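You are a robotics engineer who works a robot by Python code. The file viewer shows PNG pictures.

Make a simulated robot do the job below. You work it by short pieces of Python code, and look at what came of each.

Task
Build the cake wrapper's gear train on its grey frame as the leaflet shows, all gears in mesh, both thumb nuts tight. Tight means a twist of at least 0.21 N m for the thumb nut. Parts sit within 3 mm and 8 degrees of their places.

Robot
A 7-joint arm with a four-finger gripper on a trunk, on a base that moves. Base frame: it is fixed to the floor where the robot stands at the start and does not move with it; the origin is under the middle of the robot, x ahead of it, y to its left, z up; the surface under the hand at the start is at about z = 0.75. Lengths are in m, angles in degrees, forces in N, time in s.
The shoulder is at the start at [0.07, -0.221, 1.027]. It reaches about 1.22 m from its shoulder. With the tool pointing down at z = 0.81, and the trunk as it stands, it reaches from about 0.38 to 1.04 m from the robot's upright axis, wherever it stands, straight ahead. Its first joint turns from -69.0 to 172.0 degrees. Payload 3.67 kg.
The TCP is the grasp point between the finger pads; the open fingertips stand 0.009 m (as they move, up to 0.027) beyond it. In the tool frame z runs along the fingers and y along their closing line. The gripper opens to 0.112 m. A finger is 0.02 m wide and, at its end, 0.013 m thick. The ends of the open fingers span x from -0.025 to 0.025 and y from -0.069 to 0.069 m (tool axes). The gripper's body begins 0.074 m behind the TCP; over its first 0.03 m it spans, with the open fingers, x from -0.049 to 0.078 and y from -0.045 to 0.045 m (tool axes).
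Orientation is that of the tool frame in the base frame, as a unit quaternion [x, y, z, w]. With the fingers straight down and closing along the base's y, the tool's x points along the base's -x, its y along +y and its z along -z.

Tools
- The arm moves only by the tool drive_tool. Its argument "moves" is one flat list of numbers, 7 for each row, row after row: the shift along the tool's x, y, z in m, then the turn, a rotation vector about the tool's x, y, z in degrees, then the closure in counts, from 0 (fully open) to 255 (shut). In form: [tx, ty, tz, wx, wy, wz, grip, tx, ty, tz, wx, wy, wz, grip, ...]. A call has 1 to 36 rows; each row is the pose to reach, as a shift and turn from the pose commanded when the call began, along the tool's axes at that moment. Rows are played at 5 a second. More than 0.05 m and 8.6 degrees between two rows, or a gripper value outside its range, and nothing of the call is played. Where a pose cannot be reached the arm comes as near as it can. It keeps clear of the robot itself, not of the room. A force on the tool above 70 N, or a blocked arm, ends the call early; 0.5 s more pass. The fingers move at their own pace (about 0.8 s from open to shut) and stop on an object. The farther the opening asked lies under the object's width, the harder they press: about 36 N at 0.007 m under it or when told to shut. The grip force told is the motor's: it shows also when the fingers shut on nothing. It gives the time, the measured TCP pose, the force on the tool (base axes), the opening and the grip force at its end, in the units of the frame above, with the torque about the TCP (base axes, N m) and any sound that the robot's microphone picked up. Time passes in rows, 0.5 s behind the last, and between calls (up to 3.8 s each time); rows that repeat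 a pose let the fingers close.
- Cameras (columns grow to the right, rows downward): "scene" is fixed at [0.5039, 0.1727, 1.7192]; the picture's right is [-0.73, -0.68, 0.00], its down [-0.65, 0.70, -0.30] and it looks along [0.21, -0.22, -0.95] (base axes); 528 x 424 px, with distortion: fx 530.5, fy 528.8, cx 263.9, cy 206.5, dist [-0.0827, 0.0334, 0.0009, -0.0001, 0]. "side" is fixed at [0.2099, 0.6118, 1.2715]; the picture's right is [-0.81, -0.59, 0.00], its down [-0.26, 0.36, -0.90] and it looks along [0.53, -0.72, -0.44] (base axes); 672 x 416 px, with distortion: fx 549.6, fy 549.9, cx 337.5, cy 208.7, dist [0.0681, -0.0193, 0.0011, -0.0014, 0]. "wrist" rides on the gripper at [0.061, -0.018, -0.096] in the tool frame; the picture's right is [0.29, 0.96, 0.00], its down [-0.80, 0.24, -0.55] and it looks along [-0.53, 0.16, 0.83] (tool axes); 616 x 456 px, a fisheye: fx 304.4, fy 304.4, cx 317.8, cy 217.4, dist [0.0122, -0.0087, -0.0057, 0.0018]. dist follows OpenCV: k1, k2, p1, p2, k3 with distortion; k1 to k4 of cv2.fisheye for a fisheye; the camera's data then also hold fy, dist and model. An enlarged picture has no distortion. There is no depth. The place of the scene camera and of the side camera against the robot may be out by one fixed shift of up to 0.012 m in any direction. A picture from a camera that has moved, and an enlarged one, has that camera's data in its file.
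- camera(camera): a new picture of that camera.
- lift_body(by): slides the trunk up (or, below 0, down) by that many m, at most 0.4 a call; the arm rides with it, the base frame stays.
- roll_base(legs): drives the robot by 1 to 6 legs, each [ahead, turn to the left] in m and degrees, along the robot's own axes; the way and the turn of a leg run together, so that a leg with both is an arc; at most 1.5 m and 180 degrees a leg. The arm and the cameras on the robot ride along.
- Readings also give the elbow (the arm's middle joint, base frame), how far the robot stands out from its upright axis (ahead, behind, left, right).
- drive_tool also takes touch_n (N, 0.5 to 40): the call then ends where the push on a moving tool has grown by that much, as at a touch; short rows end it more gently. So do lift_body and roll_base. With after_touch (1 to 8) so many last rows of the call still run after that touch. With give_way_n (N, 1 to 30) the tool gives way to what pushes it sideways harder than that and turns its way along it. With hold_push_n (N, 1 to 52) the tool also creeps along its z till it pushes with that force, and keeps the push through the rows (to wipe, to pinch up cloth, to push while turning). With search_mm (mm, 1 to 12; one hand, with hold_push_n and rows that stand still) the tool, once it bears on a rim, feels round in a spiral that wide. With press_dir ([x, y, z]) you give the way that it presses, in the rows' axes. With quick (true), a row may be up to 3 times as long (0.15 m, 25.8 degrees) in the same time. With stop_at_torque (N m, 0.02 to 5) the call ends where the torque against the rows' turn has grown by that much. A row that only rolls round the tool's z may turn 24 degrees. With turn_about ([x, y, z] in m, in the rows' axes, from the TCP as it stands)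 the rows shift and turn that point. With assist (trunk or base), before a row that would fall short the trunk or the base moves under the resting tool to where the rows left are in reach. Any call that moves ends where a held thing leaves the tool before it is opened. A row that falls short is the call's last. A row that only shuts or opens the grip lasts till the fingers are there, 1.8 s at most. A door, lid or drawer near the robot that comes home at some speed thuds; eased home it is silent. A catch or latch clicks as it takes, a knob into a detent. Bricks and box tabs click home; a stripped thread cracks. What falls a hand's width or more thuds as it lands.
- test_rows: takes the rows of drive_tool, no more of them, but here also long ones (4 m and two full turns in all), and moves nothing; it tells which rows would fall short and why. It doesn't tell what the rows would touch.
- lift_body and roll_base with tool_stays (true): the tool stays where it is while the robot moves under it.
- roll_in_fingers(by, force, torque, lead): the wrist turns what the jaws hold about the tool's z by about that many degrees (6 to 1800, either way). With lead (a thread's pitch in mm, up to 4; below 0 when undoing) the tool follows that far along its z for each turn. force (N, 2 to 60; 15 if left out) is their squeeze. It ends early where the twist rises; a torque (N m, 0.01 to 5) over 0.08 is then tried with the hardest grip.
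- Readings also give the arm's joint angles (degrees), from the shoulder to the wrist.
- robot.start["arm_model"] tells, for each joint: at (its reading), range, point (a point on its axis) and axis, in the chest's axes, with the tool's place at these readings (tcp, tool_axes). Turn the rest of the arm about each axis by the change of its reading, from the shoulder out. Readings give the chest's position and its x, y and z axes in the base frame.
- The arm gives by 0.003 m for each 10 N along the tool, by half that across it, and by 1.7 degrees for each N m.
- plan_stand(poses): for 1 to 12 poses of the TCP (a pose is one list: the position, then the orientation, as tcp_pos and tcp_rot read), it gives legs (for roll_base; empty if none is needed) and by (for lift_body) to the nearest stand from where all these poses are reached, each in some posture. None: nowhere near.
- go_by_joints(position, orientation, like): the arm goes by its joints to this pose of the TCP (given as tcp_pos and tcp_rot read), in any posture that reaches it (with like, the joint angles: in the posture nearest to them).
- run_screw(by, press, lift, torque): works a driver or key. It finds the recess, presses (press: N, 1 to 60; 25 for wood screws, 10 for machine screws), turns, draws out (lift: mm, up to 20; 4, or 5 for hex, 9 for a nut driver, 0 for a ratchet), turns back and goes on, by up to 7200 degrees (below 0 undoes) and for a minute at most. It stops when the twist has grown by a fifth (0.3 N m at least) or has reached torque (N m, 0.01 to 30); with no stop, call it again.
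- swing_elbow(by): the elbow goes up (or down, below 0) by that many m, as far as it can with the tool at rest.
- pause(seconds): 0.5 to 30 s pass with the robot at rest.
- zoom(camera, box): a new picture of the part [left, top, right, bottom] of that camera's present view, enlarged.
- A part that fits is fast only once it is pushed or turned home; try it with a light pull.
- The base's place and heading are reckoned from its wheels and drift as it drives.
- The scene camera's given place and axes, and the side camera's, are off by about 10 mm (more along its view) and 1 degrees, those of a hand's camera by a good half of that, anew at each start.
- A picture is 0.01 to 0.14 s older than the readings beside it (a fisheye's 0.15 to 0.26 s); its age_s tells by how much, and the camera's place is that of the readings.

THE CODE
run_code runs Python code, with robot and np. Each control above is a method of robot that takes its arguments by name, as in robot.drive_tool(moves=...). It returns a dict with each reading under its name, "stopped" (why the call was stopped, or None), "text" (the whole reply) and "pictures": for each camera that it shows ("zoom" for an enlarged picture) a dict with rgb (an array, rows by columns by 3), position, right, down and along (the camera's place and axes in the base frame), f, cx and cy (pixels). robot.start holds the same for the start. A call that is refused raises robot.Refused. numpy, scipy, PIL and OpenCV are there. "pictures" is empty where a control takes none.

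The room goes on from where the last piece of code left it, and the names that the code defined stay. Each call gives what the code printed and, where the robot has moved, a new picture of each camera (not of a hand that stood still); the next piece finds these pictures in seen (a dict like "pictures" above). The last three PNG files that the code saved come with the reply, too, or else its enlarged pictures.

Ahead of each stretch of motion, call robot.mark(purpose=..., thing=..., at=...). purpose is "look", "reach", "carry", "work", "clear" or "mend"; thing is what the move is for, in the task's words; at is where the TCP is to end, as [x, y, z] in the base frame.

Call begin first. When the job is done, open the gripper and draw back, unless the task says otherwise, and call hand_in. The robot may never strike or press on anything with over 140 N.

Request:
begin()

```text
The code runs in /workdir/runs/start0.
clock: 0.0
tcp_pos: [0.6233, -0.1262, 1.0598]
tcp_rot: [0.0, 1.0, -0.001, 0.001]
wrist_force: [0.3, -0.3, 0.4]
ft_torque: [0.03, 0.0, -0.02]
opening: 0.1121
grasp_force: 0.0
joint angles: [166.5, 3.9, 14.4, 112.6, -8.5, -55.5, 18.0]
elbow: [0.2257, -0.2485, 1.522]
trunk travel left (down, up): [-0.475, 0.365]
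robot x, y, heading: [0.0006, -0.0003, 0.1]
stands out: [0.687, 0.28, 0.3, 0.318]
chest position: [0.0003, -0.0008, 1.0271]
chest axes: [[1.0, 0.0, -0.0001], [0.0, 1.0, 0.0003], [0.0001, -0.0003, 1.0]]
at 0 s; pictures: scene, wrist, side
```

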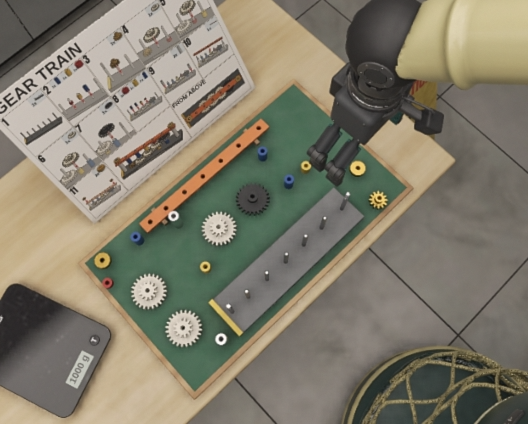

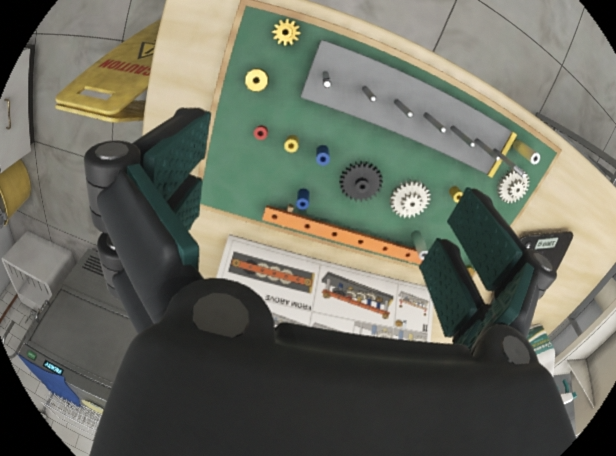

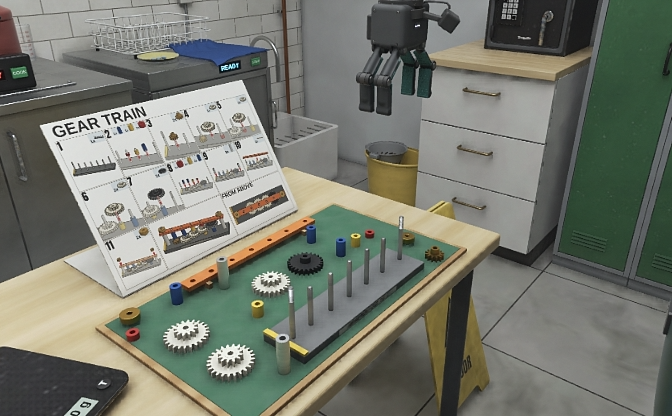

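```python
from PIL import Image
def save(p,name):
    Image.fromarray(p['rgb']).save(name)
r=robot.zoom(camera='side',box=[30,70,310,310]); p=r['pictures']['zoom']; print(p['rgb'].shape, {k:v for k,v in p.items() if k!='rgb'})
save(p,'a.png')
r=robot.zoom(camera='scene',box=[0,0,260,230]); save(r['pictures']['zoom'],'b.png')
print(robot.start.keys())
print(robot.start['arm_model'])
for k,v in robot.start['pictures'].items(): print(k,{a:b for a,b in v.items() if a!='rgb'})
```

```text
(416, 672, 3) {'position': array([0.2099, 0.6118, 1.2715]), 'right': array([-0.8073, -0.5901,  0.    ]), 'down': array([-0.26  ,  0.3557, -0.8977]), 'along': array([ 0.5297, -0.7247, -0.4406]), 'f': 956.2, 'cx': 585.4, 'cy': 240.2, 'age_s': 0.03}
dict_keys(['stopped', 'text', 'clock', 'tcp_pos', 'tcp_rot', 'wrist_force', 'ft_torque', 'opening', 'grasp_force', 'joint angles', 'elbow', 'trunk travel left (down, up)', 'robot x, y, heading', 'stands out', 'chest position', 'chest axes', 'pictures', 'arm_model'])
{'at': [166.45, 3.9, 14.39, 112.59, -8.53, -55.46, 18.0], 'range': [[-66.0, 170.0], [-23.0, 147.0], [-147.0, 147.0], [2.0, 144.0], [-164.0, 164.0], [-115.0, 115.0], [-172.0, 172.0]], 'point': [[0.0699, -0.1359, 0.0001], [0.0699, -0.2212, 0.0002], [0.1063, -0.2318, 0.1515], [0.2259, -0.2474, 0.4968], [0.3674, -0.207, 0.4396], [0.6231, -0.1238, 0.2546], [0.6231, -0.1238, 0.1996]], 'axis': [[0.0, -1.0, 0.0003], [0.9722, -0.0001, -0.2341], [0.2336, -0.0677, 0.97], [-0.2262, 0.9664, 0.1219], [0.7834, 0.2549, -0.5668], [0.3095, -0.9509, 0.0002], [0.0002, -0.0001, -1.0]], 'slides': [False, False, False, False, False, False, False], 'tcp': [0.6231, -0.1239, 0.0331], 'tool_axes': [[-1.0, -0.0005, -0.0002], [-0.0005, 1.0, -0.0001], [0.0002, -0.0001, -1.0]]}
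scene {'position': array([0.5039, 0.1727, 1.7192]), 'right': array([-0.73  , -0.6834,  0.    ]), 'down': array([-0.6513,  0.6957, -0.3029]), 'along': array([ 0.207 , -0.2211, -0.953 ]), 'f': 530.5, 'cx': 263.9, 'cy': 206.5, 'fy': 528.8, 'dist': array([-0.0827,  0.0334,  0.0009, -0.0001,  0.    ]), 'model': 'radial', 'age_s': 0.015}
wrist {'position': array([ 0.5634, -0.1418,  1.1565]), 'right': array([-2.890e-01,  9.574e-01,  9.000e-04]), 'down': array([0.7972, 0.2401, 0.5539]), 'along': array([ 0.53  ,  0.1608, -0.8326]), 'f': 304.4, 'cx': 317.8, 'cy': 217.4, 'fy': 304.4, 'dist': array([ 0.0122, -0.0087, -0.0057,  0.0018]), 'model': 'fisheye', 'age_s': 0.228}
side {'position': array([0.2099, 0.6118, 1.2715]), 'right': array([-0.8073, -0.5901,  0.    ]), 'down': array([-0.26  ,  0.3557, -0.8977]), 'along': array([ 0.5297, -0.7247, -0.4406]), 'f': 549.6, 'cx': 337.5, 'cy': 208.7, 'fy': 549.9, 'dist': array([ 0.0681, -0.0193,  0.0011, -0.0014,  0.    ]), 'model': 'radial', 'age_s': 0.03}
at 0 s; pictures: a.png, b.png
```

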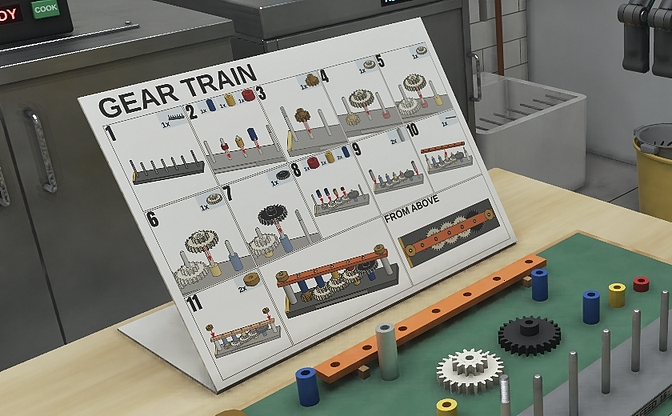

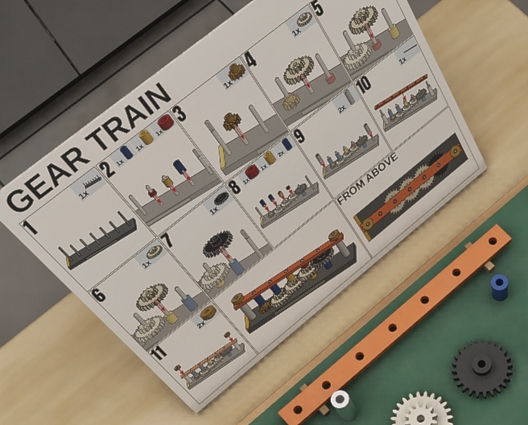

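```python
import cv2
def ray(p,u,v):
    u=np.asarray(u,float);v=np.asarray(v,float)
    pts=np.stack([u,v],-1).reshape(-1,1,2)
    if 'dist' in p:
        K=np.array([[p['f'],0,p['cx']],[0,p['fy'],p['cy']],[0,0,1]])
        if p['model']=='fisheye': n=cv2.fisheye.undistortPoints(pts,K,np.array(p['dist'],float))
        else: n=cv2.undistortPoints(pts,K,np.array(p['dist'],float))
        n=n.reshape(-1,2)
    else:
        n=(pts.reshape(-1,2)-[p['cx'],p['cy']])/p['f']
    d=n[:,:1]*p['right']+n[:,1:]*p['down']+p['along']
    d/=np.linalg.norm(d,axis=1,keepdims=True)
    return d[0] if u.ndim==0 else d
def proj(p,X):
    X=np.asarray(X,float); sh=X.shape[:-1]
    Y=X.reshape(-1,3)-p['position']
    M=np.stack([p['right'],p['down'],p['along']],1)
    c=Y@np.linalg.inv(M).T
    if 'dist' in p:
        if p['model']=='fisheye':
            r=np.hypot(c[:,0],c[:,1])+1e-12; th=np.arctan2(r,c[:,2]); k=p['dist']
            td=th*(1+k[0]*th**2+k[1]*th**4+k[2]*th**6+k[3]*th**8)
            x=c[:,0]/r*td;y=c[:,1]/r*td
        else:
            a=c[:,0]/c[:,2];b=c[:,1]/c[:,2];r2=a*a+b*b;k1,k2,p1,p2,k3=p['dist']
            s=1+k1*r2+k2*r2*r2+k3*r2**3
            x=a*s+2*p1*a*b+p2*(r2+2*a*a); y=b*s+p1*(r2+2*b*b)+2*p2*a*b
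        uv=np.stack([x*p['f']+p['cx'],y*p['fy']+p['cy']],-1)
    else:
        uv=np.stack([c[:,0]/c[:,2]*p['f']+p['cx'],c[:,1]/c[:,2]*p['f']+p['cy']],-1)
    return uv.reshape(*sh,2)
def onz(p,u,v,z):
    d=ray(p,u,v); 
    if d.ndim==1: return p['position']+d*(z-p['position'][2])/d[2]
    return p['position']+d*((z-p['position'][2])/d[:,2])[:,None]
def tri(obs):
    A=np.zeros((3,3));b=np.zeros(3)
    for p,u,v in obs:
        d=ray(p,u,v);P=np.eye(3)-np.outer(d,d);A+=P;b+=P@p['position']
    X=np.linalg.solve(A,b)
    return X,[float(np.linalg.norm(np.cross(X-p['position'],ray(p,u,v)))) for p,u,v in obs]
S0=robot.start['pictures']
def zoom(cam,box): return robot.zoom(camera=cam,box=[int(b) for b in box])['pictures']['zoom']
def mosaic(cam,box,scale=6):
    # undistorted mosaic at scale
    W,H={'side':(672,416),'scene':(528,424),'wrist':(616,456)}[cam]
    w,h=W//scale,H//scale
    tiles=[]
    y=box[1]
    while True:
        x=box[0]
        while True:
            x0=min(max(x,0),W-w);y0=min(max(y,0),H-h)
            tiles.append(zoom(cam,[x0,y0,x0+w,y0+h]))
            if x+w>=box[2]:break
            x+=w-8
        if y+h>=box[3]:break
        y+=h-8
    return tiles
def render(tiles,P):
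    out=np.zeros(P.shape[:2]+(3,),np.float32);ws=np.zeros(P.shape[:2],np.float32)
    for t in tiles:
        uv=proj(t,P).astype(np.float32);h,w=t['rgb'].shape[:2]
        wt=np.clip(np.minimum(np.minimum(uv[...,0],w-1-uv[...,0]),np.minimum(uv[...,1],h-1-uv[...,1])),0,30)
        if wt.max()<=0: continue
        out+=cv2.remap(t['rgb'],uv[...,0],uv[...,1],cv2.INTER_CUBIC)*wt[...,None];ws+=wt
    return np.clip(out/np.maximum(ws,1e-6)[...,None],0,255).astype(np.uint8)
TL=mosaic('side',[35,75,305,300])
print(len(TL))
c=[tri([(S0['side'],*a),(S0['scene'],*b)]) for a,b in [((124,297),(96,222)),((298,212),(257,90))]]
print(c)
# leaflet plane by homography in the side view
ps=S0['side']
cor=np.array([[40,125],[243,80],[298,212],[124,297]],float)
D=ray(ps,cor[:,0],cor[:,1]); 
cn=np.stack([(D@ps['right'])/(D@ps['along']),(D@ps['down'])/(D@ps['along'])],1)
Wd,Hd=2400,1700
Hm=cv2.getPerspectiveTransform(np.float32([[0,0],[Wd,0],[Wd,Hd],[0,Hd]]),np.float32(cn))
gx,gy=np.meshgrid(np.arange(Wd),np.arange(Hd))
q=np.stack([gx,gy,np.ones_like(gx)],-1)@Hm.T; q=q/q[...,2:]
P=ps['position']+q[...,:1]*ps['right']+q[...,1:2]*ps['down']+ps['along']
LF=render(TL,P)
Image.fromarray(LF).resize((1600,1133),Image.LANCZOS).save('leaf.png')
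```

```text
12
[(array([0.94260961, 0.19684148, 0.73028868]), [0.008390367802014293, 0.008390367802014092]), (array([ 0.9194215 , -0.23107072,  0.72343781]), [0.012742368768237483, 0.012742368768237422])]
at 0 s; pictures: leaf.png
```

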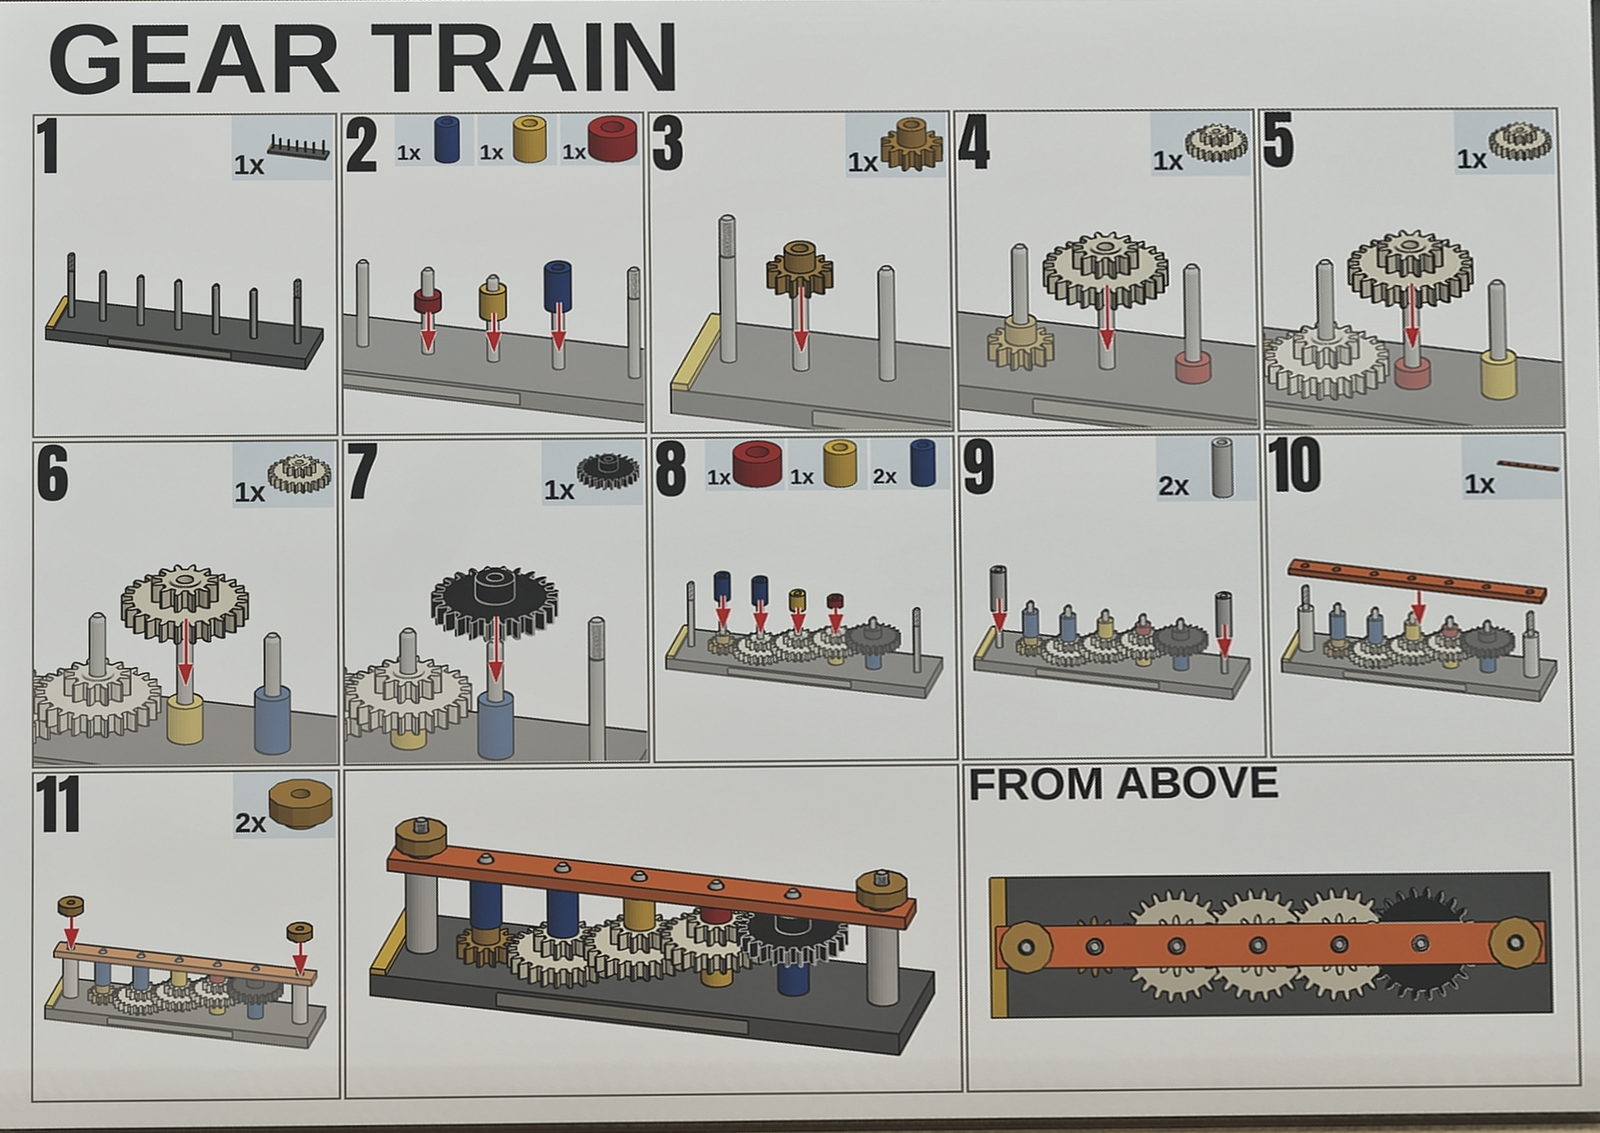

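```python
TS=mosaic('scene',[75,75,420,405])
TD=mosaic('side',[90,195,475,416])
print(len(TS),len(TD))
def view(tiles,p,box,scale):
    # virtual pinhole camera
    gx,gy=np.meshgrid(np.arange(int((box[2]-box[0])*scale)),np.arange(int((box[3]-box[1])*scale)))
    v=dict(position=p['position'],right=p['right'],down=p['down'],along=p['along'],f=p['f']*scale,cx=(p['cx']-box[0])*scale,cy=(p['cy']-box[1])*scale)
    P=p['position']+((gx-v['cx'])/v['f'])[...,None]*p['right']+((gy-v['cy'])/v['f'])[...,None]*p['down']+p['along']
    v['rgb']=render(tiles,P); return v
VS=view(TS,S0['scene'],[75,75,420,405],4.5)
VD=view(TD,S0['side'],[90,195,475,416],4.5)
save(VS,'vs.png');save(VD,'vd.png')
z=zoom('wrist',[200,0,570,280]); print({k:v for k,v in z.items() if k!='rgb'}); save(z,'w.png')
```

```text
30 16
{'position': array([ 0.5634, -0.1418,  1.1565]), 'right': array([-2.890e-01,  9.574e-01,  9.000e-04]), 'down': array([0.7972, 0.2401, 0.5539]), 'along': array([ 0.53  ,  0.1608, -0.8326]), 'f': 310.8, 'cx': 155.3, 'cy': 463.6, 'age_s': 0.228}
at 0 s; pictures: vs.png, vd.png, w.png
```

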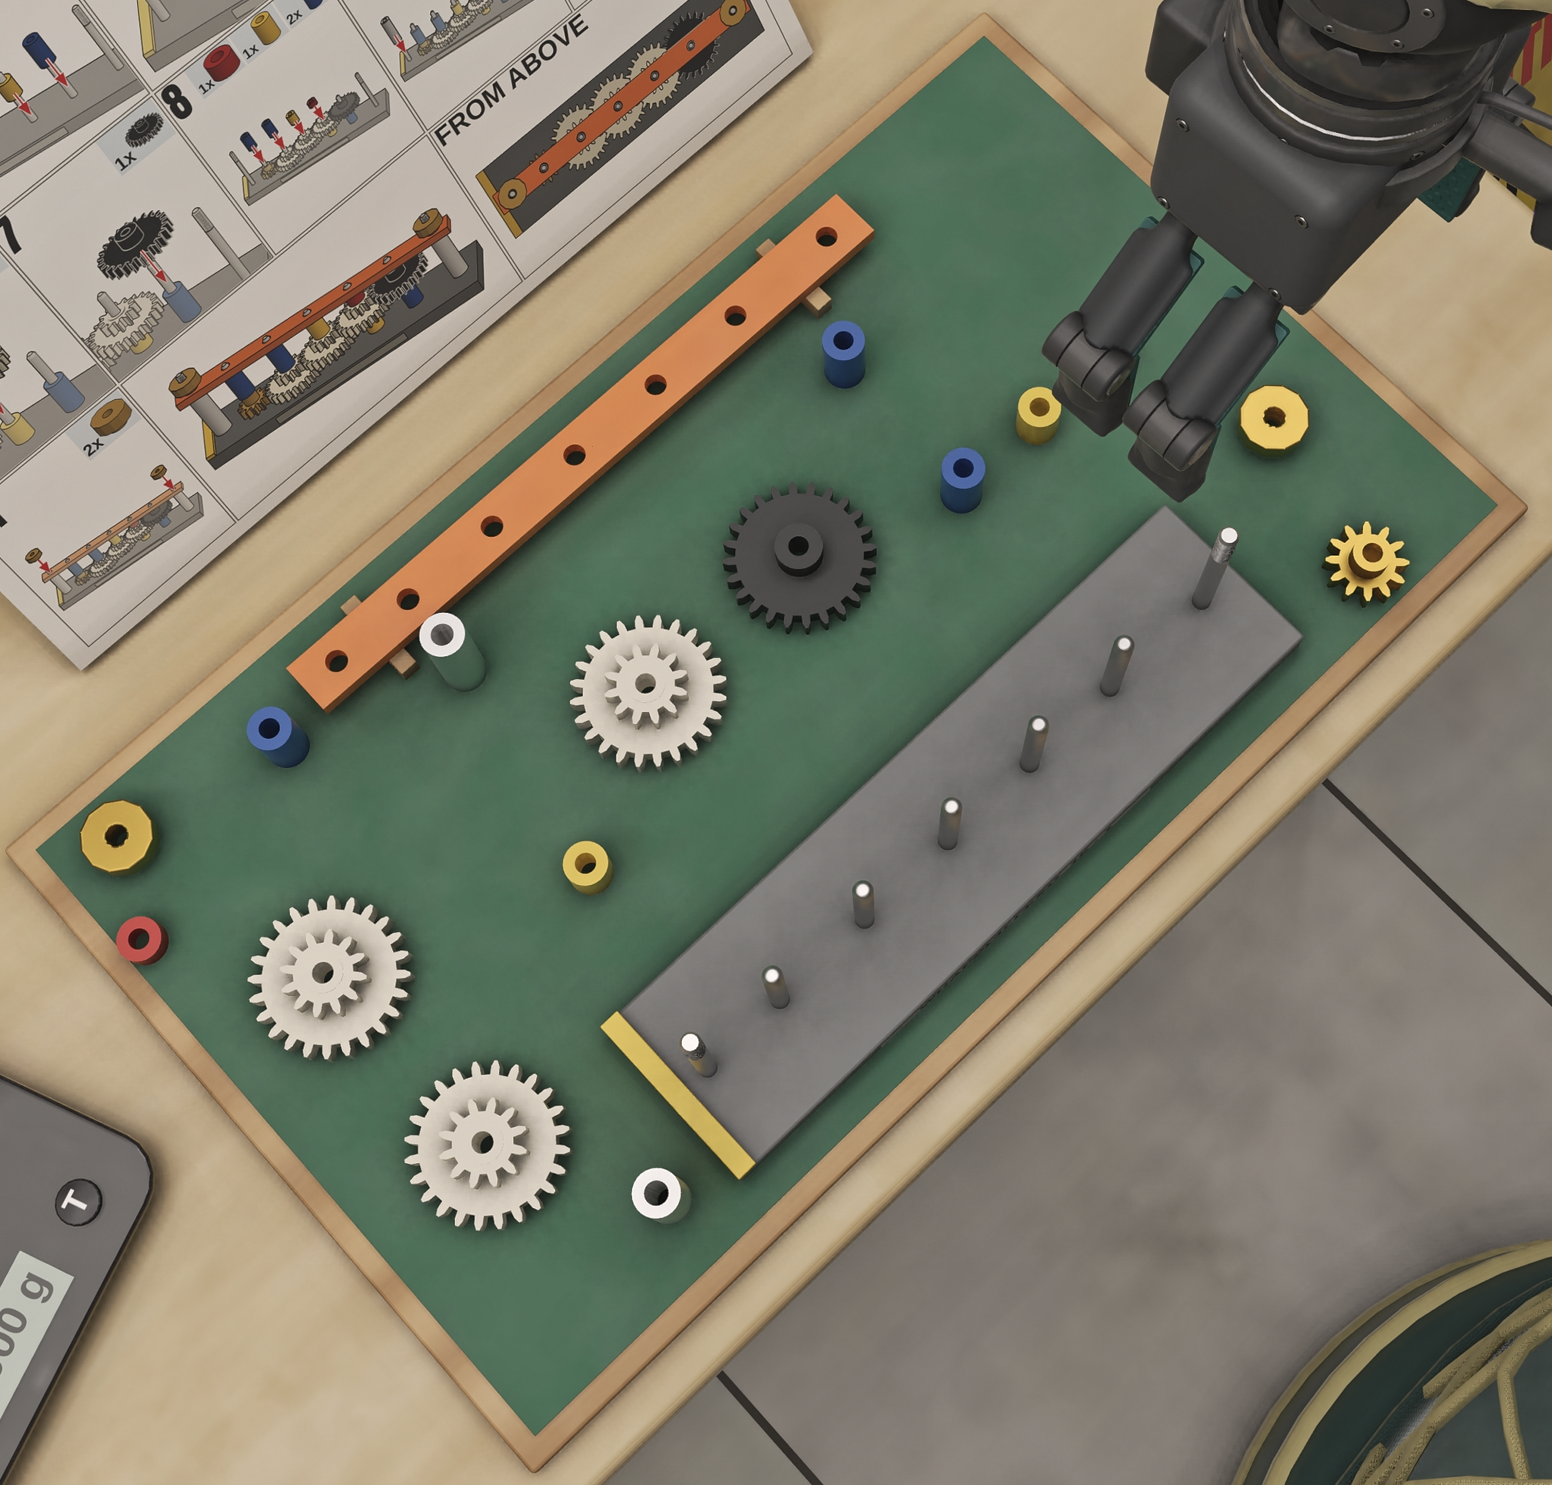

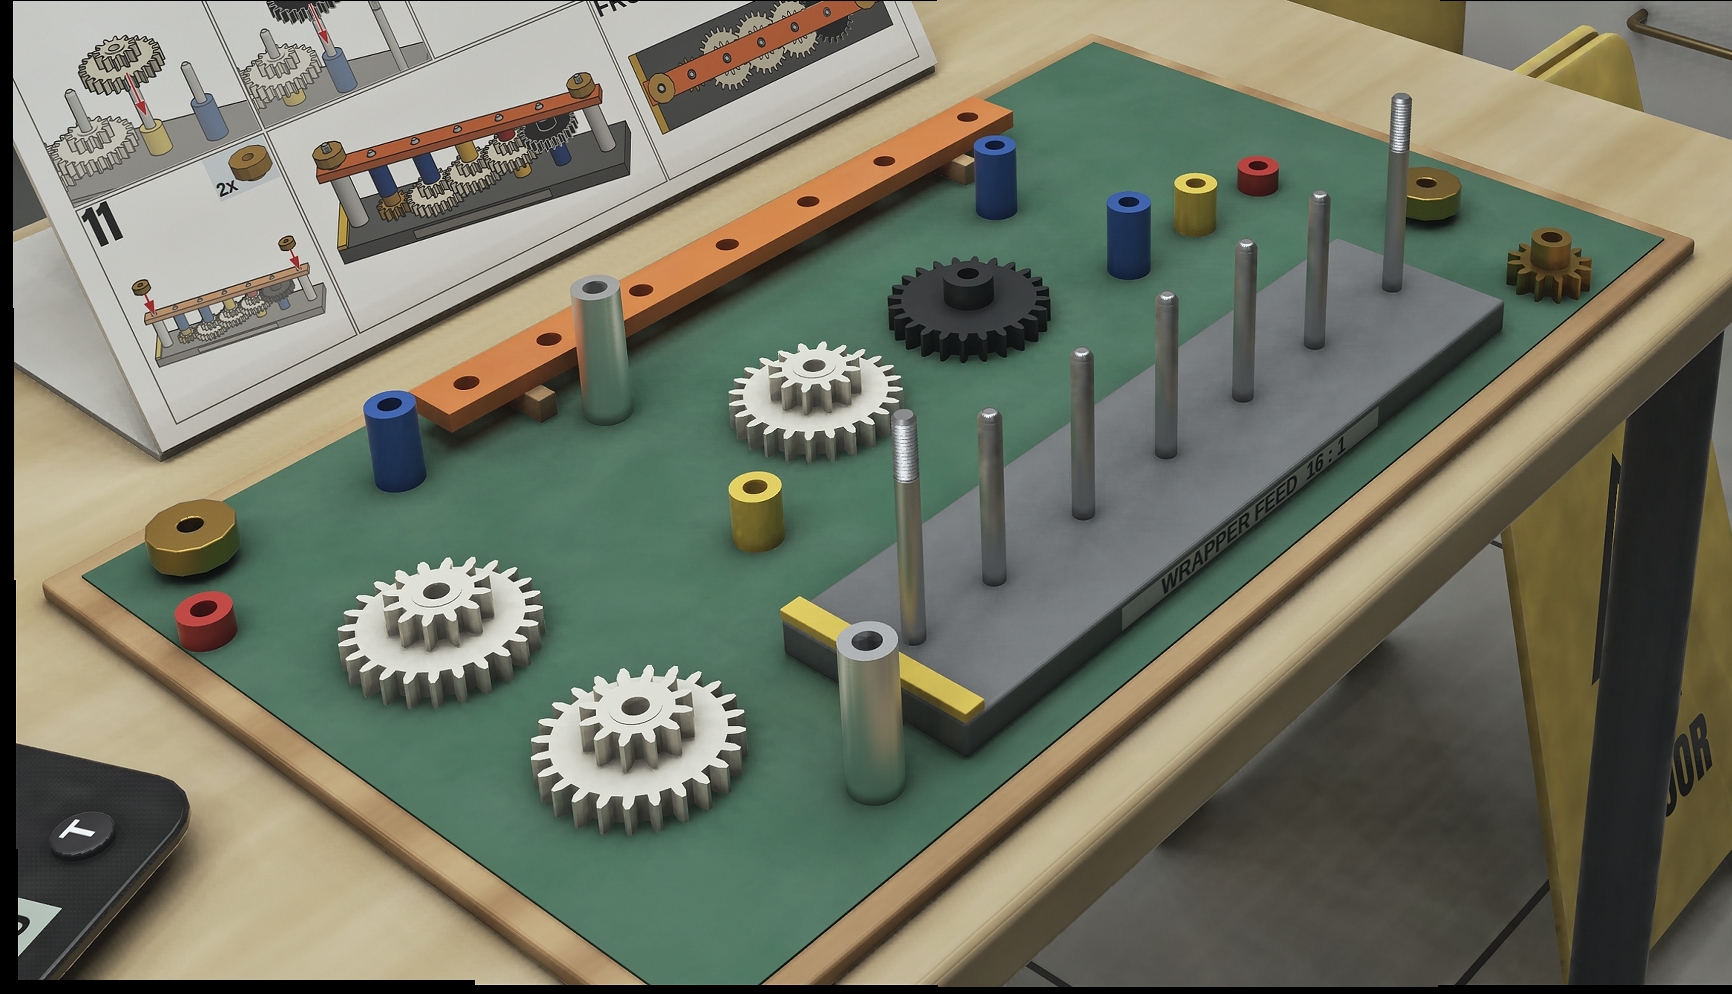

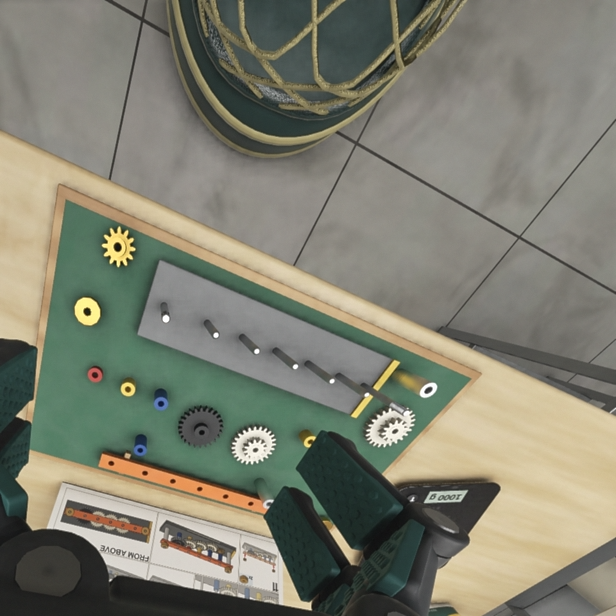

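```python
z=zoom('wrist',[300,100,376,176]); print({k:v for k,v in z.items() if k!='rgb'}, z['rgb'].shape)
def wmosaic(box,w=90):
    tiles=[]
    for y in range(box[1],box[3],w-14):
        for x in range(box[0],box[2],w-14):
            x0=min(x,616-w);y0=min(y,456-w)
            tiles.append(zoom('wrist',[x0,y0,x0+w,y0+w]))
    return tiles
TW0=wmosaic([195,0,570,290])
print(len(TW0))
def topview(tiles,xr,yr,z,res):
    # image: right=+y, down=+x
    gy,gx=np.meshgrid(np.arange(yr[0],yr[1],res),np.arange(xr[0],xr[1],res))
    P=np.stack([gx,gy,np.full_like(gx,z)],-1)
    return render(tiles,P)
def vcam(tiles,pos,target,right,f,W,H):
    a=np.array(target)-pos;a/=np.linalg.norm(a); r=np.array(right,float);r-=a*(r@a);r/=np.linalg.norm(r);d=np.cross(a,r)
    v=dict(position=np.array(pos),right=r,down=d,along=a,f=f,cx=W/2,cy=H/2)
    gx,gy=np.meshgrid(np.arange(W),np.arange(H))
    P=v['position']+((gx-v['cx'])/f)[...,None]*r+((gy-v['cy'])/f)[...,None]*d+a
    v['rgb']=render(tiles,P);return v
VW0=vcam(TW0,S0['wrist']['position'],[0.68,-0.04,0.75],[0,1,0],1300,1800,1100)
save(VW0,'w.png')
z=zoom('side',[345,0,480,125]);save(z,'a.png');ZGD=z
z=zoom('scene',[295,60,455,195]);save(z,'b.png');ZGS=z
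```

```text
{'position': array([ 0.5634, -0.1418,  1.1565]), 'right': array([-2.890e-01,  9.574e-01,  9.000e-04]), 'down': array([0.7972, 0.2401, 0.5539]), 'along': array([ 0.53  ,  0.1608, -0.8326]), 'f': 2252.9, 'cx': 148.3, 'cy': 924.8, 'age_s': 0.228} (616, 616, 3)
20
at 0 s; pictures: w.png, a.png, b.png
```

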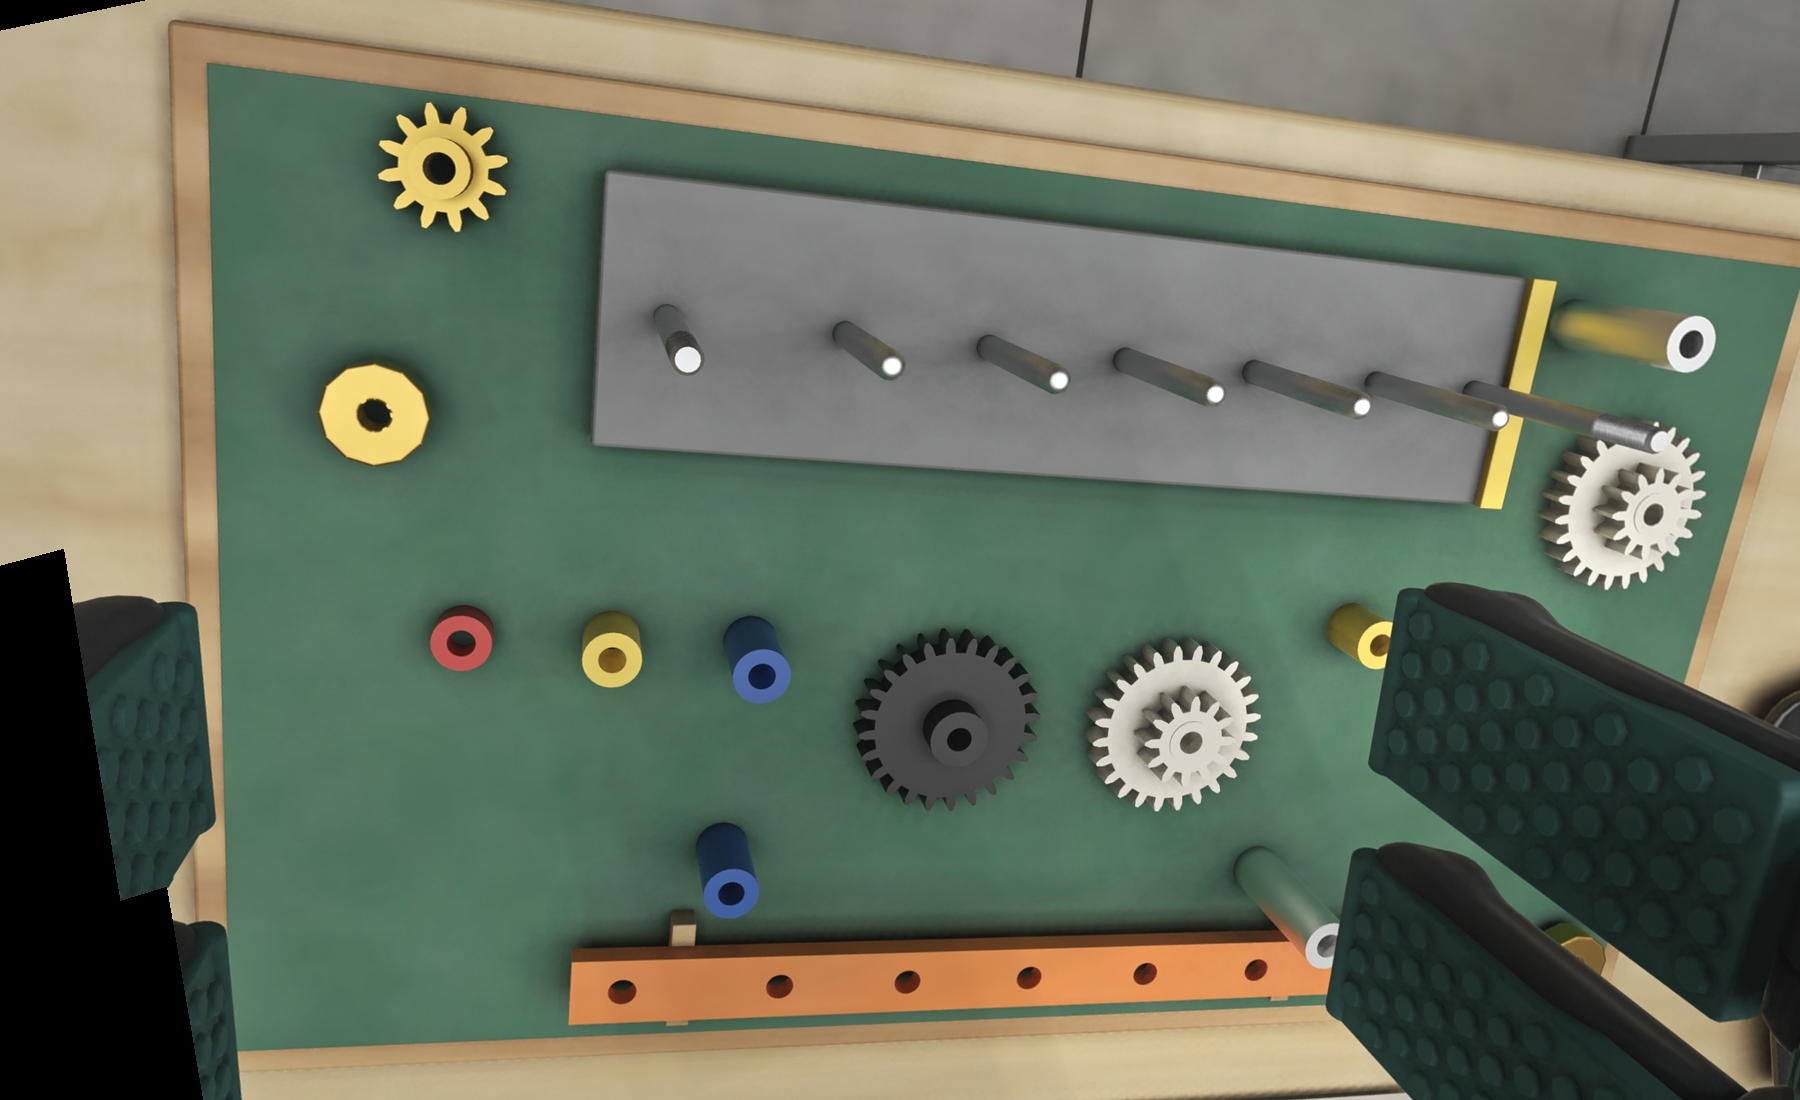

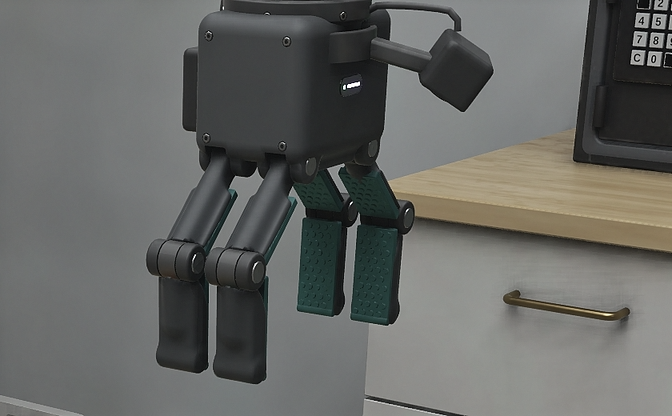

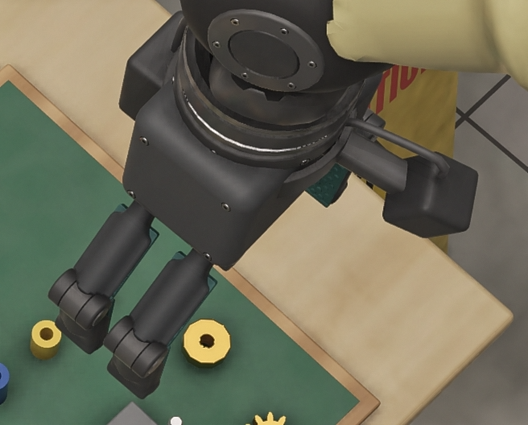

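```python
from scipy.spatial.transform import Rotation as Rot
from scipy.optimize import least_squares
np.set_printoptions(precision=4,suppress=True,linewidth=170)
print(robot.start['tcp_pos'],robot.start['tcp_rot'])
r=robot.camera(camera='wrist'); print({k:v for k,v in r.items() if k!='pictures'}); print(r['pictures']['wrist']['position'])
OB={ # scene, side, wrist
'P0':((690,1042),(903,413),(1661,440)),'P1':((772,975),(989,411),(1500,418)),'P2':((863,890),(1082,351),(1362,406)),
'P3':((951,806),(1167,294),(1215,394)),'P4':((1039,724),(1246,242),(1059,380)),'P5':((1125,644),(1320,194),(892,366)),'P6':((1229,536),(1402,96),(687,359)),
'redA':(None,(1258,165),(461,642)),'yelA':((1039,407),(1195,183),(612,659)),'blueA':((963,468),(1128,202),(762,676)),'blueB':((843,340),(995,145),(731,893)),
'black':((798,546),(968,273),(959,739)),'whiteA':((645,683),(814,365),(1191,742)),'yelB':((585,863),(755,486),(1381,645)),'whiteB':((483,1142),(635,706),(1653,514)),
'whiteC':((323,972),(436,591),None),'slvA':((656,1193),(867,640),(1691,344)),'slvB':((442,634),(595,287),(1327,944)),'blueC':((269,728),(390,404),None),
'nutA':((1274,417),(1426,182),(374,414)),'nutB':((116,835),(190,524),None),'redB':((139,938),(204,608),None),'pinion':((1372,553),(1551,237),(439,168)),
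'H0':((337,661),(466,383),None),'H1':((408,599),(549,339),(1256,970)),'H2':((492,526),(641,290),(1145,973)),'H3':((574,455),(727,244),(1029,977)),'H4':((655,385),(808,201),(907,982)),'H5':((735,316),(884,161),(779,986)),'H6':((826,237),(967,117),(622,992)),
'M0':((985,37),(1094,42),None),'M1':((1497,505),(1664,239),(208,63)),'M2':((36,850),(82,577),None)}
def adj(p,d):
    q=dict(p);R=Rot.from_rotvec(d[3:6]).as_matrix()
    q['position']=p['position']+d[:3]
    for k in('right','down','along'): q[k]=R@p[k]
    return q
names=list(OB);V=[VS,VD,VW0]
X0=np.array([tri([(v,*o) for v,o in zip(V,OB[n]) if o])[0] for n in names])
lev=[['P1','P2','P3','P4','P5'],['P0','P6'],['redA','redB'],['yelA','yelB'],['blueA','blueB','blueC'],['whiteA','whiteB','whiteC'],['slvA','slvB'],['nutA','nutB'],['H%d'%i for i in range(7)],['M0','M1','M2']]
def res(x):
    out=[];X=x[18:].reshape(-1,3)
    for i,v in enumerate(V):
        d=x[6*i:6*i+6];q=adj(v,d);uv=proj(q,X)
        for j,n in enumerate(names):
            if OB[n][i]: out+=list(uv[j]-OB[n][i])
        s=[1,1,.55][i]
        out+=list(d[:3]/(0.01*s))+list(d[3:]/(0.015*s))
    for l in lev:
        z=X[[names.index(n) for n in l],2];out+=list((z-z.mean())/0.0003)
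    return np.array(out)
sol=least_squares(res,np.r_[np.zeros(18),X0.ravel()],x_scale=0.001)
print(sol.cost,np.abs(sol.fun).max());print(sol.x[:18].reshape(3,6))
PT=dict(zip(names,sol.x[18:].reshape(-1,3)))
for n in names: print(n,PT[n])
print([round(np.linalg.norm((PT['P%d'%i]-PT['P%d'%(i+1)])[:2]),4) for i in range(6)])
print([round(np.linalg.norm((PT['H%d'%i]-PT['H%d'%(i+1)])[:2]),4) for i in range(6)])
TWF=wmosaic([80,90,250,330])+wmosaic([400,170,570,360])
VF=vcam(TWF+TW0,S0['wrist']['position'],[0.6233,-0.1262,1.05],[0,1,0],1300,1900,900)
save(VF,'w.png')
ZGD=zoom('side',[350,55,450,120]);save(ZGD,'a.png')
```

```text
[0.6233, -0.1262, 1.0598] [0.0, 1.0, -0.001, 0.001]
{'stopped': None, 'text': 'taken', 'taken': ''}
[ 0.5634 -0.1418  1.1565]
10.184095452822561 1.2103880725275775
[[ 0.0014  0.0012 -0.0121  0.0158 -0.0057  0.0085]
 [-0.0054  0.0054  0.0015 -0.0031 -0.0074 -0.004 ]
 [ 0.0012 -0.002   0.0032 -0.001  -0.007  -0.0025]]
P0 [0.6224 0.1512 0.8558]
P1 [0.6206 0.1129 0.8364]
P2 [0.618  0.0676 0.8363]
P3 [0.6159 0.0222 0.8364]
P4 [ 0.6133 -0.0232  0.8364]
P5 [ 0.6108 -0.0686  0.8363]
P6 [ 0.608  -0.1217  0.8556]
redA [ 0.7092 -0.1819  0.7681]
yelA [ 0.7117 -0.1371  0.7786]
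blueA [ 0.7142 -0.0924  0.7889]
blueB [ 0.7888 -0.0998  0.7889]
black [ 0.7426 -0.0243  0.7786]
whiteA [0.7471 0.0599 0.7785]
yelB [0.7123 0.128  0.7787]
whiteB [0.6642 0.2304 0.7783]
whiteC [0.7561 0.2286 0.7783]
slvA [0.5995 0.1972 0.8116]
slvB [0.8103 0.1045 0.8114]
blueC [0.84   0.1769 0.7889]
nutA [ 0.6385 -0.2029  0.7729]
nutB [0.8579 0.2488 0.7728]
redB [0.8217 0.2702 0.7681]
pinion [ 0.5702 -0.1827  0.7784]
H0 [0.8457 0.1393 0.7755]
H1 [0.8438 0.1012 0.7756]
H2 [0.8413 0.0557 0.7756]
H3 [0.839  0.0104 0.7756]
H4 [ 0.8367 -0.0351  0.7756]
H5 [ 0.8342 -0.0806  0.7755]
H6 [ 0.8315 -0.1335  0.7756]
M0 [ 0.8541 -0.2593  0.7572]
M1 [ 0.5471 -0.2428  0.7572]
M2 [0.8827 0.2765 0.7571]
[np.float64(0.0383), np.float64(0.0454), np.float64(0.0455), np.float64(0.0454), np.float64(0.0455), np.float64(0.0532)]
[np.float64(0.0382), np.float64(0.0455), np.float64(0.0454), np.float64(0.0455), np.float64(0.0455), np.float64(0.053)]
at 0 s; pictures: w.png, a.png
```

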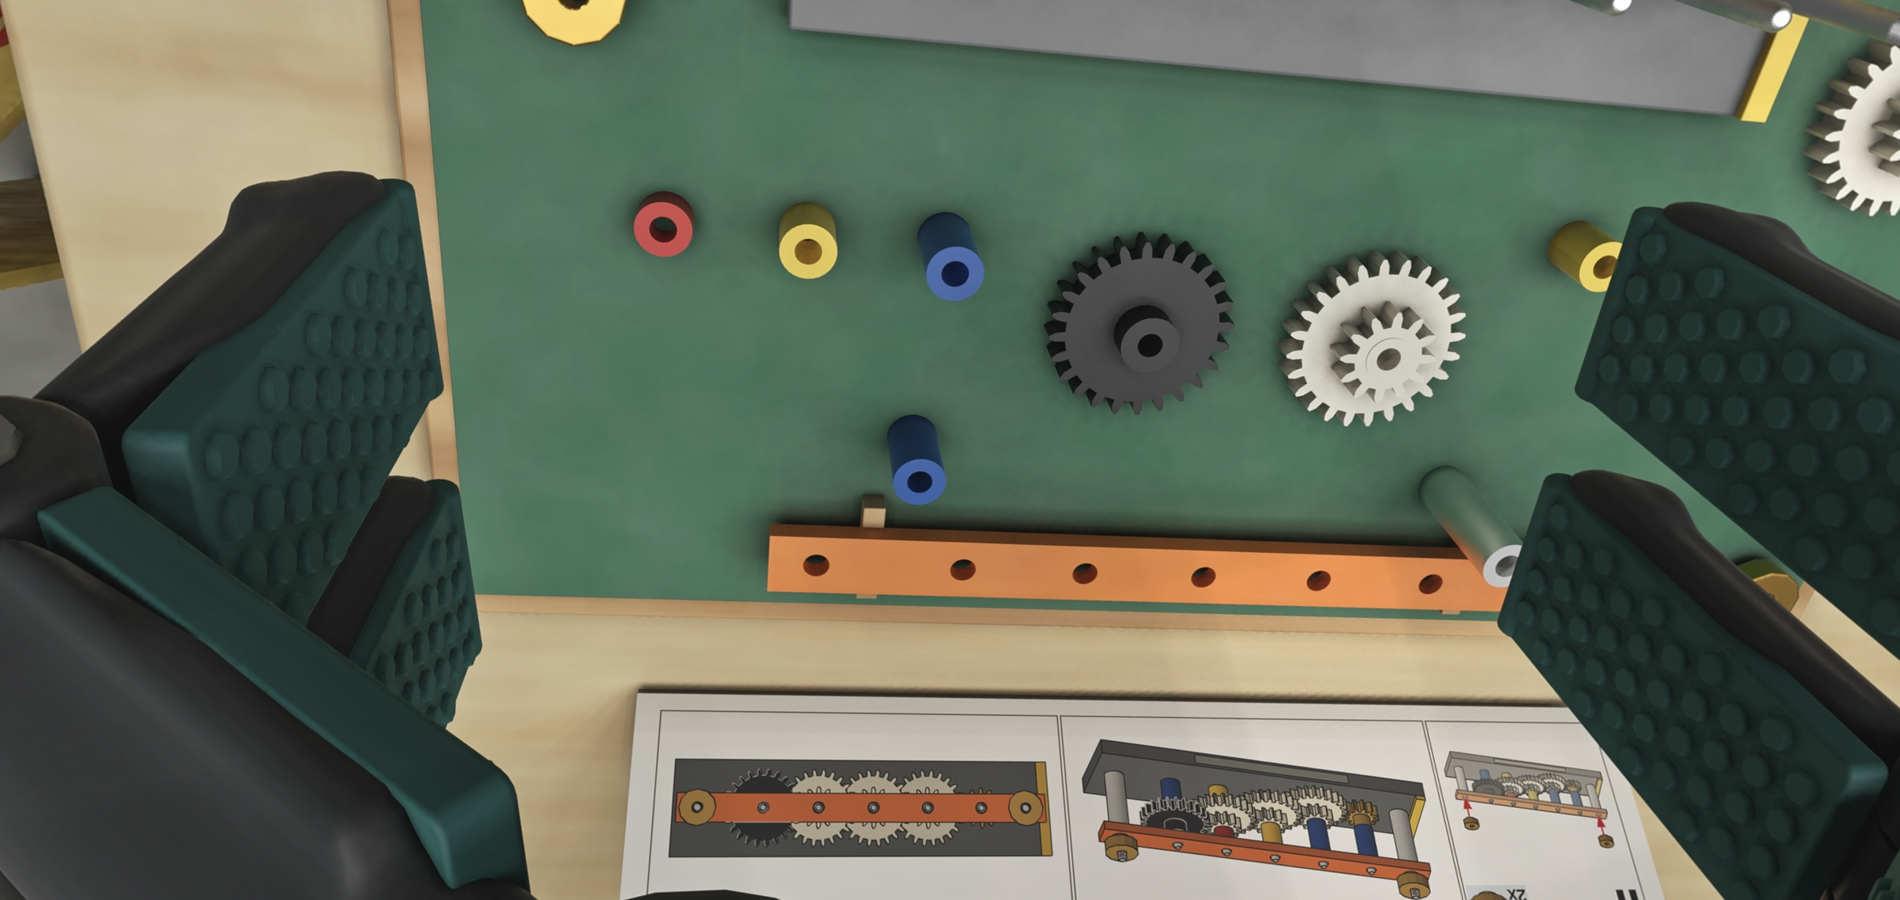

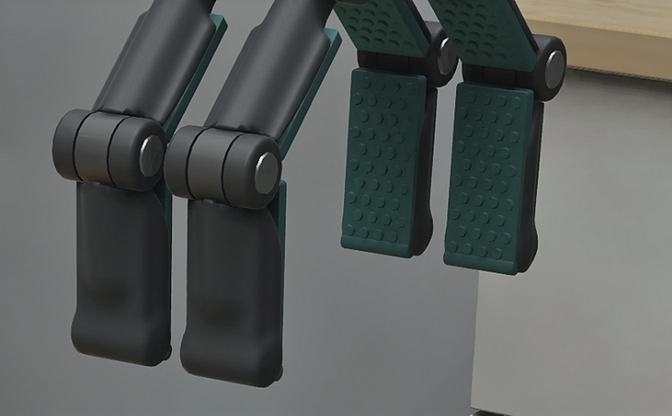

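```python
def Rq(q): return Rot.from_quat(q).as_matrix()
R0=Rq(robot.start['tcp_rot']);p0=np.array(robot.start['tcp_pos'])
w=S0['wrist']; print('mount',R0.T@(w['position']-p0),R0.T@w['right'],R0.T@w['down'],R0.T@w['along'])
FT=[((.0245,-.056,.009),(412,183),(517,275)),((.0055,-.056,.009),(442,392),(443,264)),((-.0055,-.056,.009),(459,484),(410,257)),((-.0245,-.056,.009),(481,648),(341,247)),
((.0245,.056,.009),(1634,210),None),((.0055,.056,.009),(1575,390),None),((-.0055,.056,.009),(1545,477),None),((-.0245,.056,.009),(1498,625),None)]
def res2(x):
    out=list(res(x[:-6]))
    dp=x[-6:-3]; g=x[-3:]
    out+=list(dp/0.001)+list(g/[.0005,.0005,.001])
    qw=adj(VF,x[12:18]);qd=adj(ZGD,x[6:12])
    for t,a,b in FT:
        t=np.array(t);t=t+[np.sign(t[0])*g[0]*(1 if abs(t[0])>.01 else -1),np.sign(t[1])*g[1],g[2]]
        X=p0+dp+R0@t
        out+=list((proj(qw,X)-a)/3)
        if b: out+=list((proj(qd,X)-b)/2)
    return np.array(out)
sol2=least_squares(res2,np.r_[sol.x,np.zeros(6)],x_scale=0.001)
print(sol2.cost,sol2.fun[-24:]);print(sol2.x[:18].reshape(3,6),sol2.x[-6:])
PT=dict(zip(names,sol2.x[18:-6].reshape(-1,3)))
CAL={'scene':sol2.x[0:6],'side':sol2.x[6:12],'wrist':sol2.x[12:18]}
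for n in names: print(n,PT[n])
print([round(np.linalg.norm((PT['P%d'%i]-PT['P%d'%(i+1)])[:2]),4) for i in range(6)])
qs,qd,qw=adj(VS,CAL['scene']),adj(VD,CAL['side']),adj(VW0,CAL['wrist'])
print('frame corners',tri([(qs,1164,506),(qd,1339,239),(qw,593,443)]),tri([(qs,1302,636),(qd,1503,302),(qw,607,171)]))
from scipy.ndimage import map_coordinates, gaussian_filter
def radial(p,C,rs,n=90):
    a=np.linspace(0,2*np.pi,n,endpoint=False)
    X=np.array(C)+np.stack([np.outer(rs,np.cos(a)),np.outer(rs,np.sin(a)),np.zeros((len(rs),n))],-1)
    uv=proj(p,X).astype(np.float32)
    return cv2.remap(p['rgb'].astype(np.float32),uv[...,0],uv[...,1],cv2.INTER_LINEAR)
for n in ['yelA','blueA','redA','slvA','nutA','pinion','whiteA','black','H4','P4','P6']:
    rs=np.arange(0.001,0.036,0.00005)
    I=radial(qw if n not in('slvA','H4') else qs,PT[n],rs); g=np.linalg.norm(np.diff(I,axis=0),axis=2).mean(1)
    from scipy.signal import find_peaks
    pk,_=find_peaks(g,prominence=0.8)
    print(n,[(round(2000*(rs[k]+.000025),1),round(float(g[k]),1)) for k in pk])
```

```text
mount [ 0.0597 -0.0158 -0.0968] [ 0.289   0.9574 -0.0034] [-0.7983  0.239  -0.5528] [-0.5283  0.1625  0.8333]
16.802378621717164 [-0.0867 -0.1579 -1.5203 -0.1424  0.269  -0.6344  0.5292 -0.3944 -0.6699  0.2869 -0.7518  0.1792  0.1236 -0.0814  0.0089 -0.3735  0.3948 -0.6882 -0.3179  0.5533  0.2505
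 -0.1041 -0.4863 -0.1438]
[[-0.0022 -0.0063 -0.0084  0.0177 -0.007   0.0079]
 [-0.0084  0.0003  0.0051 -0.0025 -0.0073 -0.0043]
 [-0.0024 -0.0087  0.0052  0.0004 -0.0098 -0.0037]] [ 0.0002  0.0003 -0.0001  0.0004  0.0001  0.0001]
P0 [0.6201 0.1451 0.8582]
P1 [0.6183 0.1068 0.8387]
P2 [0.6156 0.0614 0.8386]
P3 [0.6134 0.0159 0.8387]
P4 [ 0.6108 -0.0295  0.8387]
P5 [ 0.6083 -0.0749  0.8386]
P6 [ 0.6053 -0.1281  0.858 ]
redA [ 0.7066 -0.1883  0.7703]
yelA [ 0.7093 -0.1434  0.7808]
blueA [ 0.7118 -0.0987  0.7911]
blueB [ 0.7866 -0.1063  0.7911]
black [ 0.7404 -0.0306  0.7808]
whiteA [0.745  0.0538 0.7807]
yelB [0.7102 0.122  0.7809]
whiteB [0.6621 0.2246 0.7806]
whiteC [0.7542 0.2227 0.7805]
slvA [0.5972 0.1913 0.8139]
slvB [0.8083 0.0984 0.8138]
blueC [0.8382 0.1708 0.7911]
nutA [ 0.6359 -0.2092  0.7751]
nutB [0.8562 0.2429 0.7751]
redB [0.82   0.2644 0.7703]
pinion [ 0.5675 -0.1889  0.7807]
H0 [0.8439 0.1332 0.7777]
H1 [0.842  0.0951 0.7779]
H2 [0.8395 0.0495 0.7778]
H3 [0.837  0.0041 0.7778]
H4 [ 0.8347 -0.0414  0.7778]
H5 [ 0.8321 -0.087   0.7778]
H6 [ 0.8294 -0.14    0.7778]
M0 [ 0.8518 -0.2658  0.7595]
M1 [ 0.5445 -0.2489  0.7594]
M2 [0.8812 0.2707 0.7593]
[np.float64(0.0384), np.float64(0.0455), np.float64(0.0455), np.float64(0.0455), np.float64(0.0455), np.float64(0.0532)]
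frame corners (array([ 0.6433, -0.149 ,  0.7732]), [0.0006132550049020029, 0.0007860948292894476, 0.0001795044333118653]) (array([ 0.5657, -0.1451,  0.7727]), [0.0002163668620947048, 0.00018407458313997294, 0.00013101170114255203])
yelA [(np.float64(8.3), 15.5), (np.float64(17.8), 16.2)]
blueA [(np.float64(8.3), 13.1), (np.float64(17.8), 7.9)]
redA [(np.float64(8.4), 12.1), (np.float64(17.7), 9.4)]
slvA [(np.float64(8.9), 30.7), (np.float64(18.0), 28.4), (np.float64(50.4), 1.2)]
nutA [(np.float64(9.5), 16.7), (np.float64(28.0), 18.1)]
pinion [(np.float64(8.3), 31.3), (np.float64(15.7), 11.4), (np.float64(21.4), 4.6), (np.float64(22.4), 3.8), (np.float64(24.5), 4.4), (np.float64(31.6), 3.2)]
whiteA [(np.float64(8.2), 16.1), (np.float64(15.3), 3.0), (np.float64(16.5), 3.2), (np.float64(23.7), 6.7), (np.float64(33.8), 2.3), (np.float64(37.8), 2.3), (np.float64(47.4), 2.1), (np.float64(66.6), 2.3)]
black [(np.float64(8.4), 9.4), (np.float64(19.9), 4.4)]
H4 [(np.float64(9.2), 13.8), (np.float64(24.4), 2.3)]
P4 [(np.float64(4.4), 17.4)]
P6 [(np.float64(5.9), 36.3), (np.float64(7.6), 4.6), (np.float64(43.5), 1.3)]
at 0 s; pictures: none, as the robot has not moved
```

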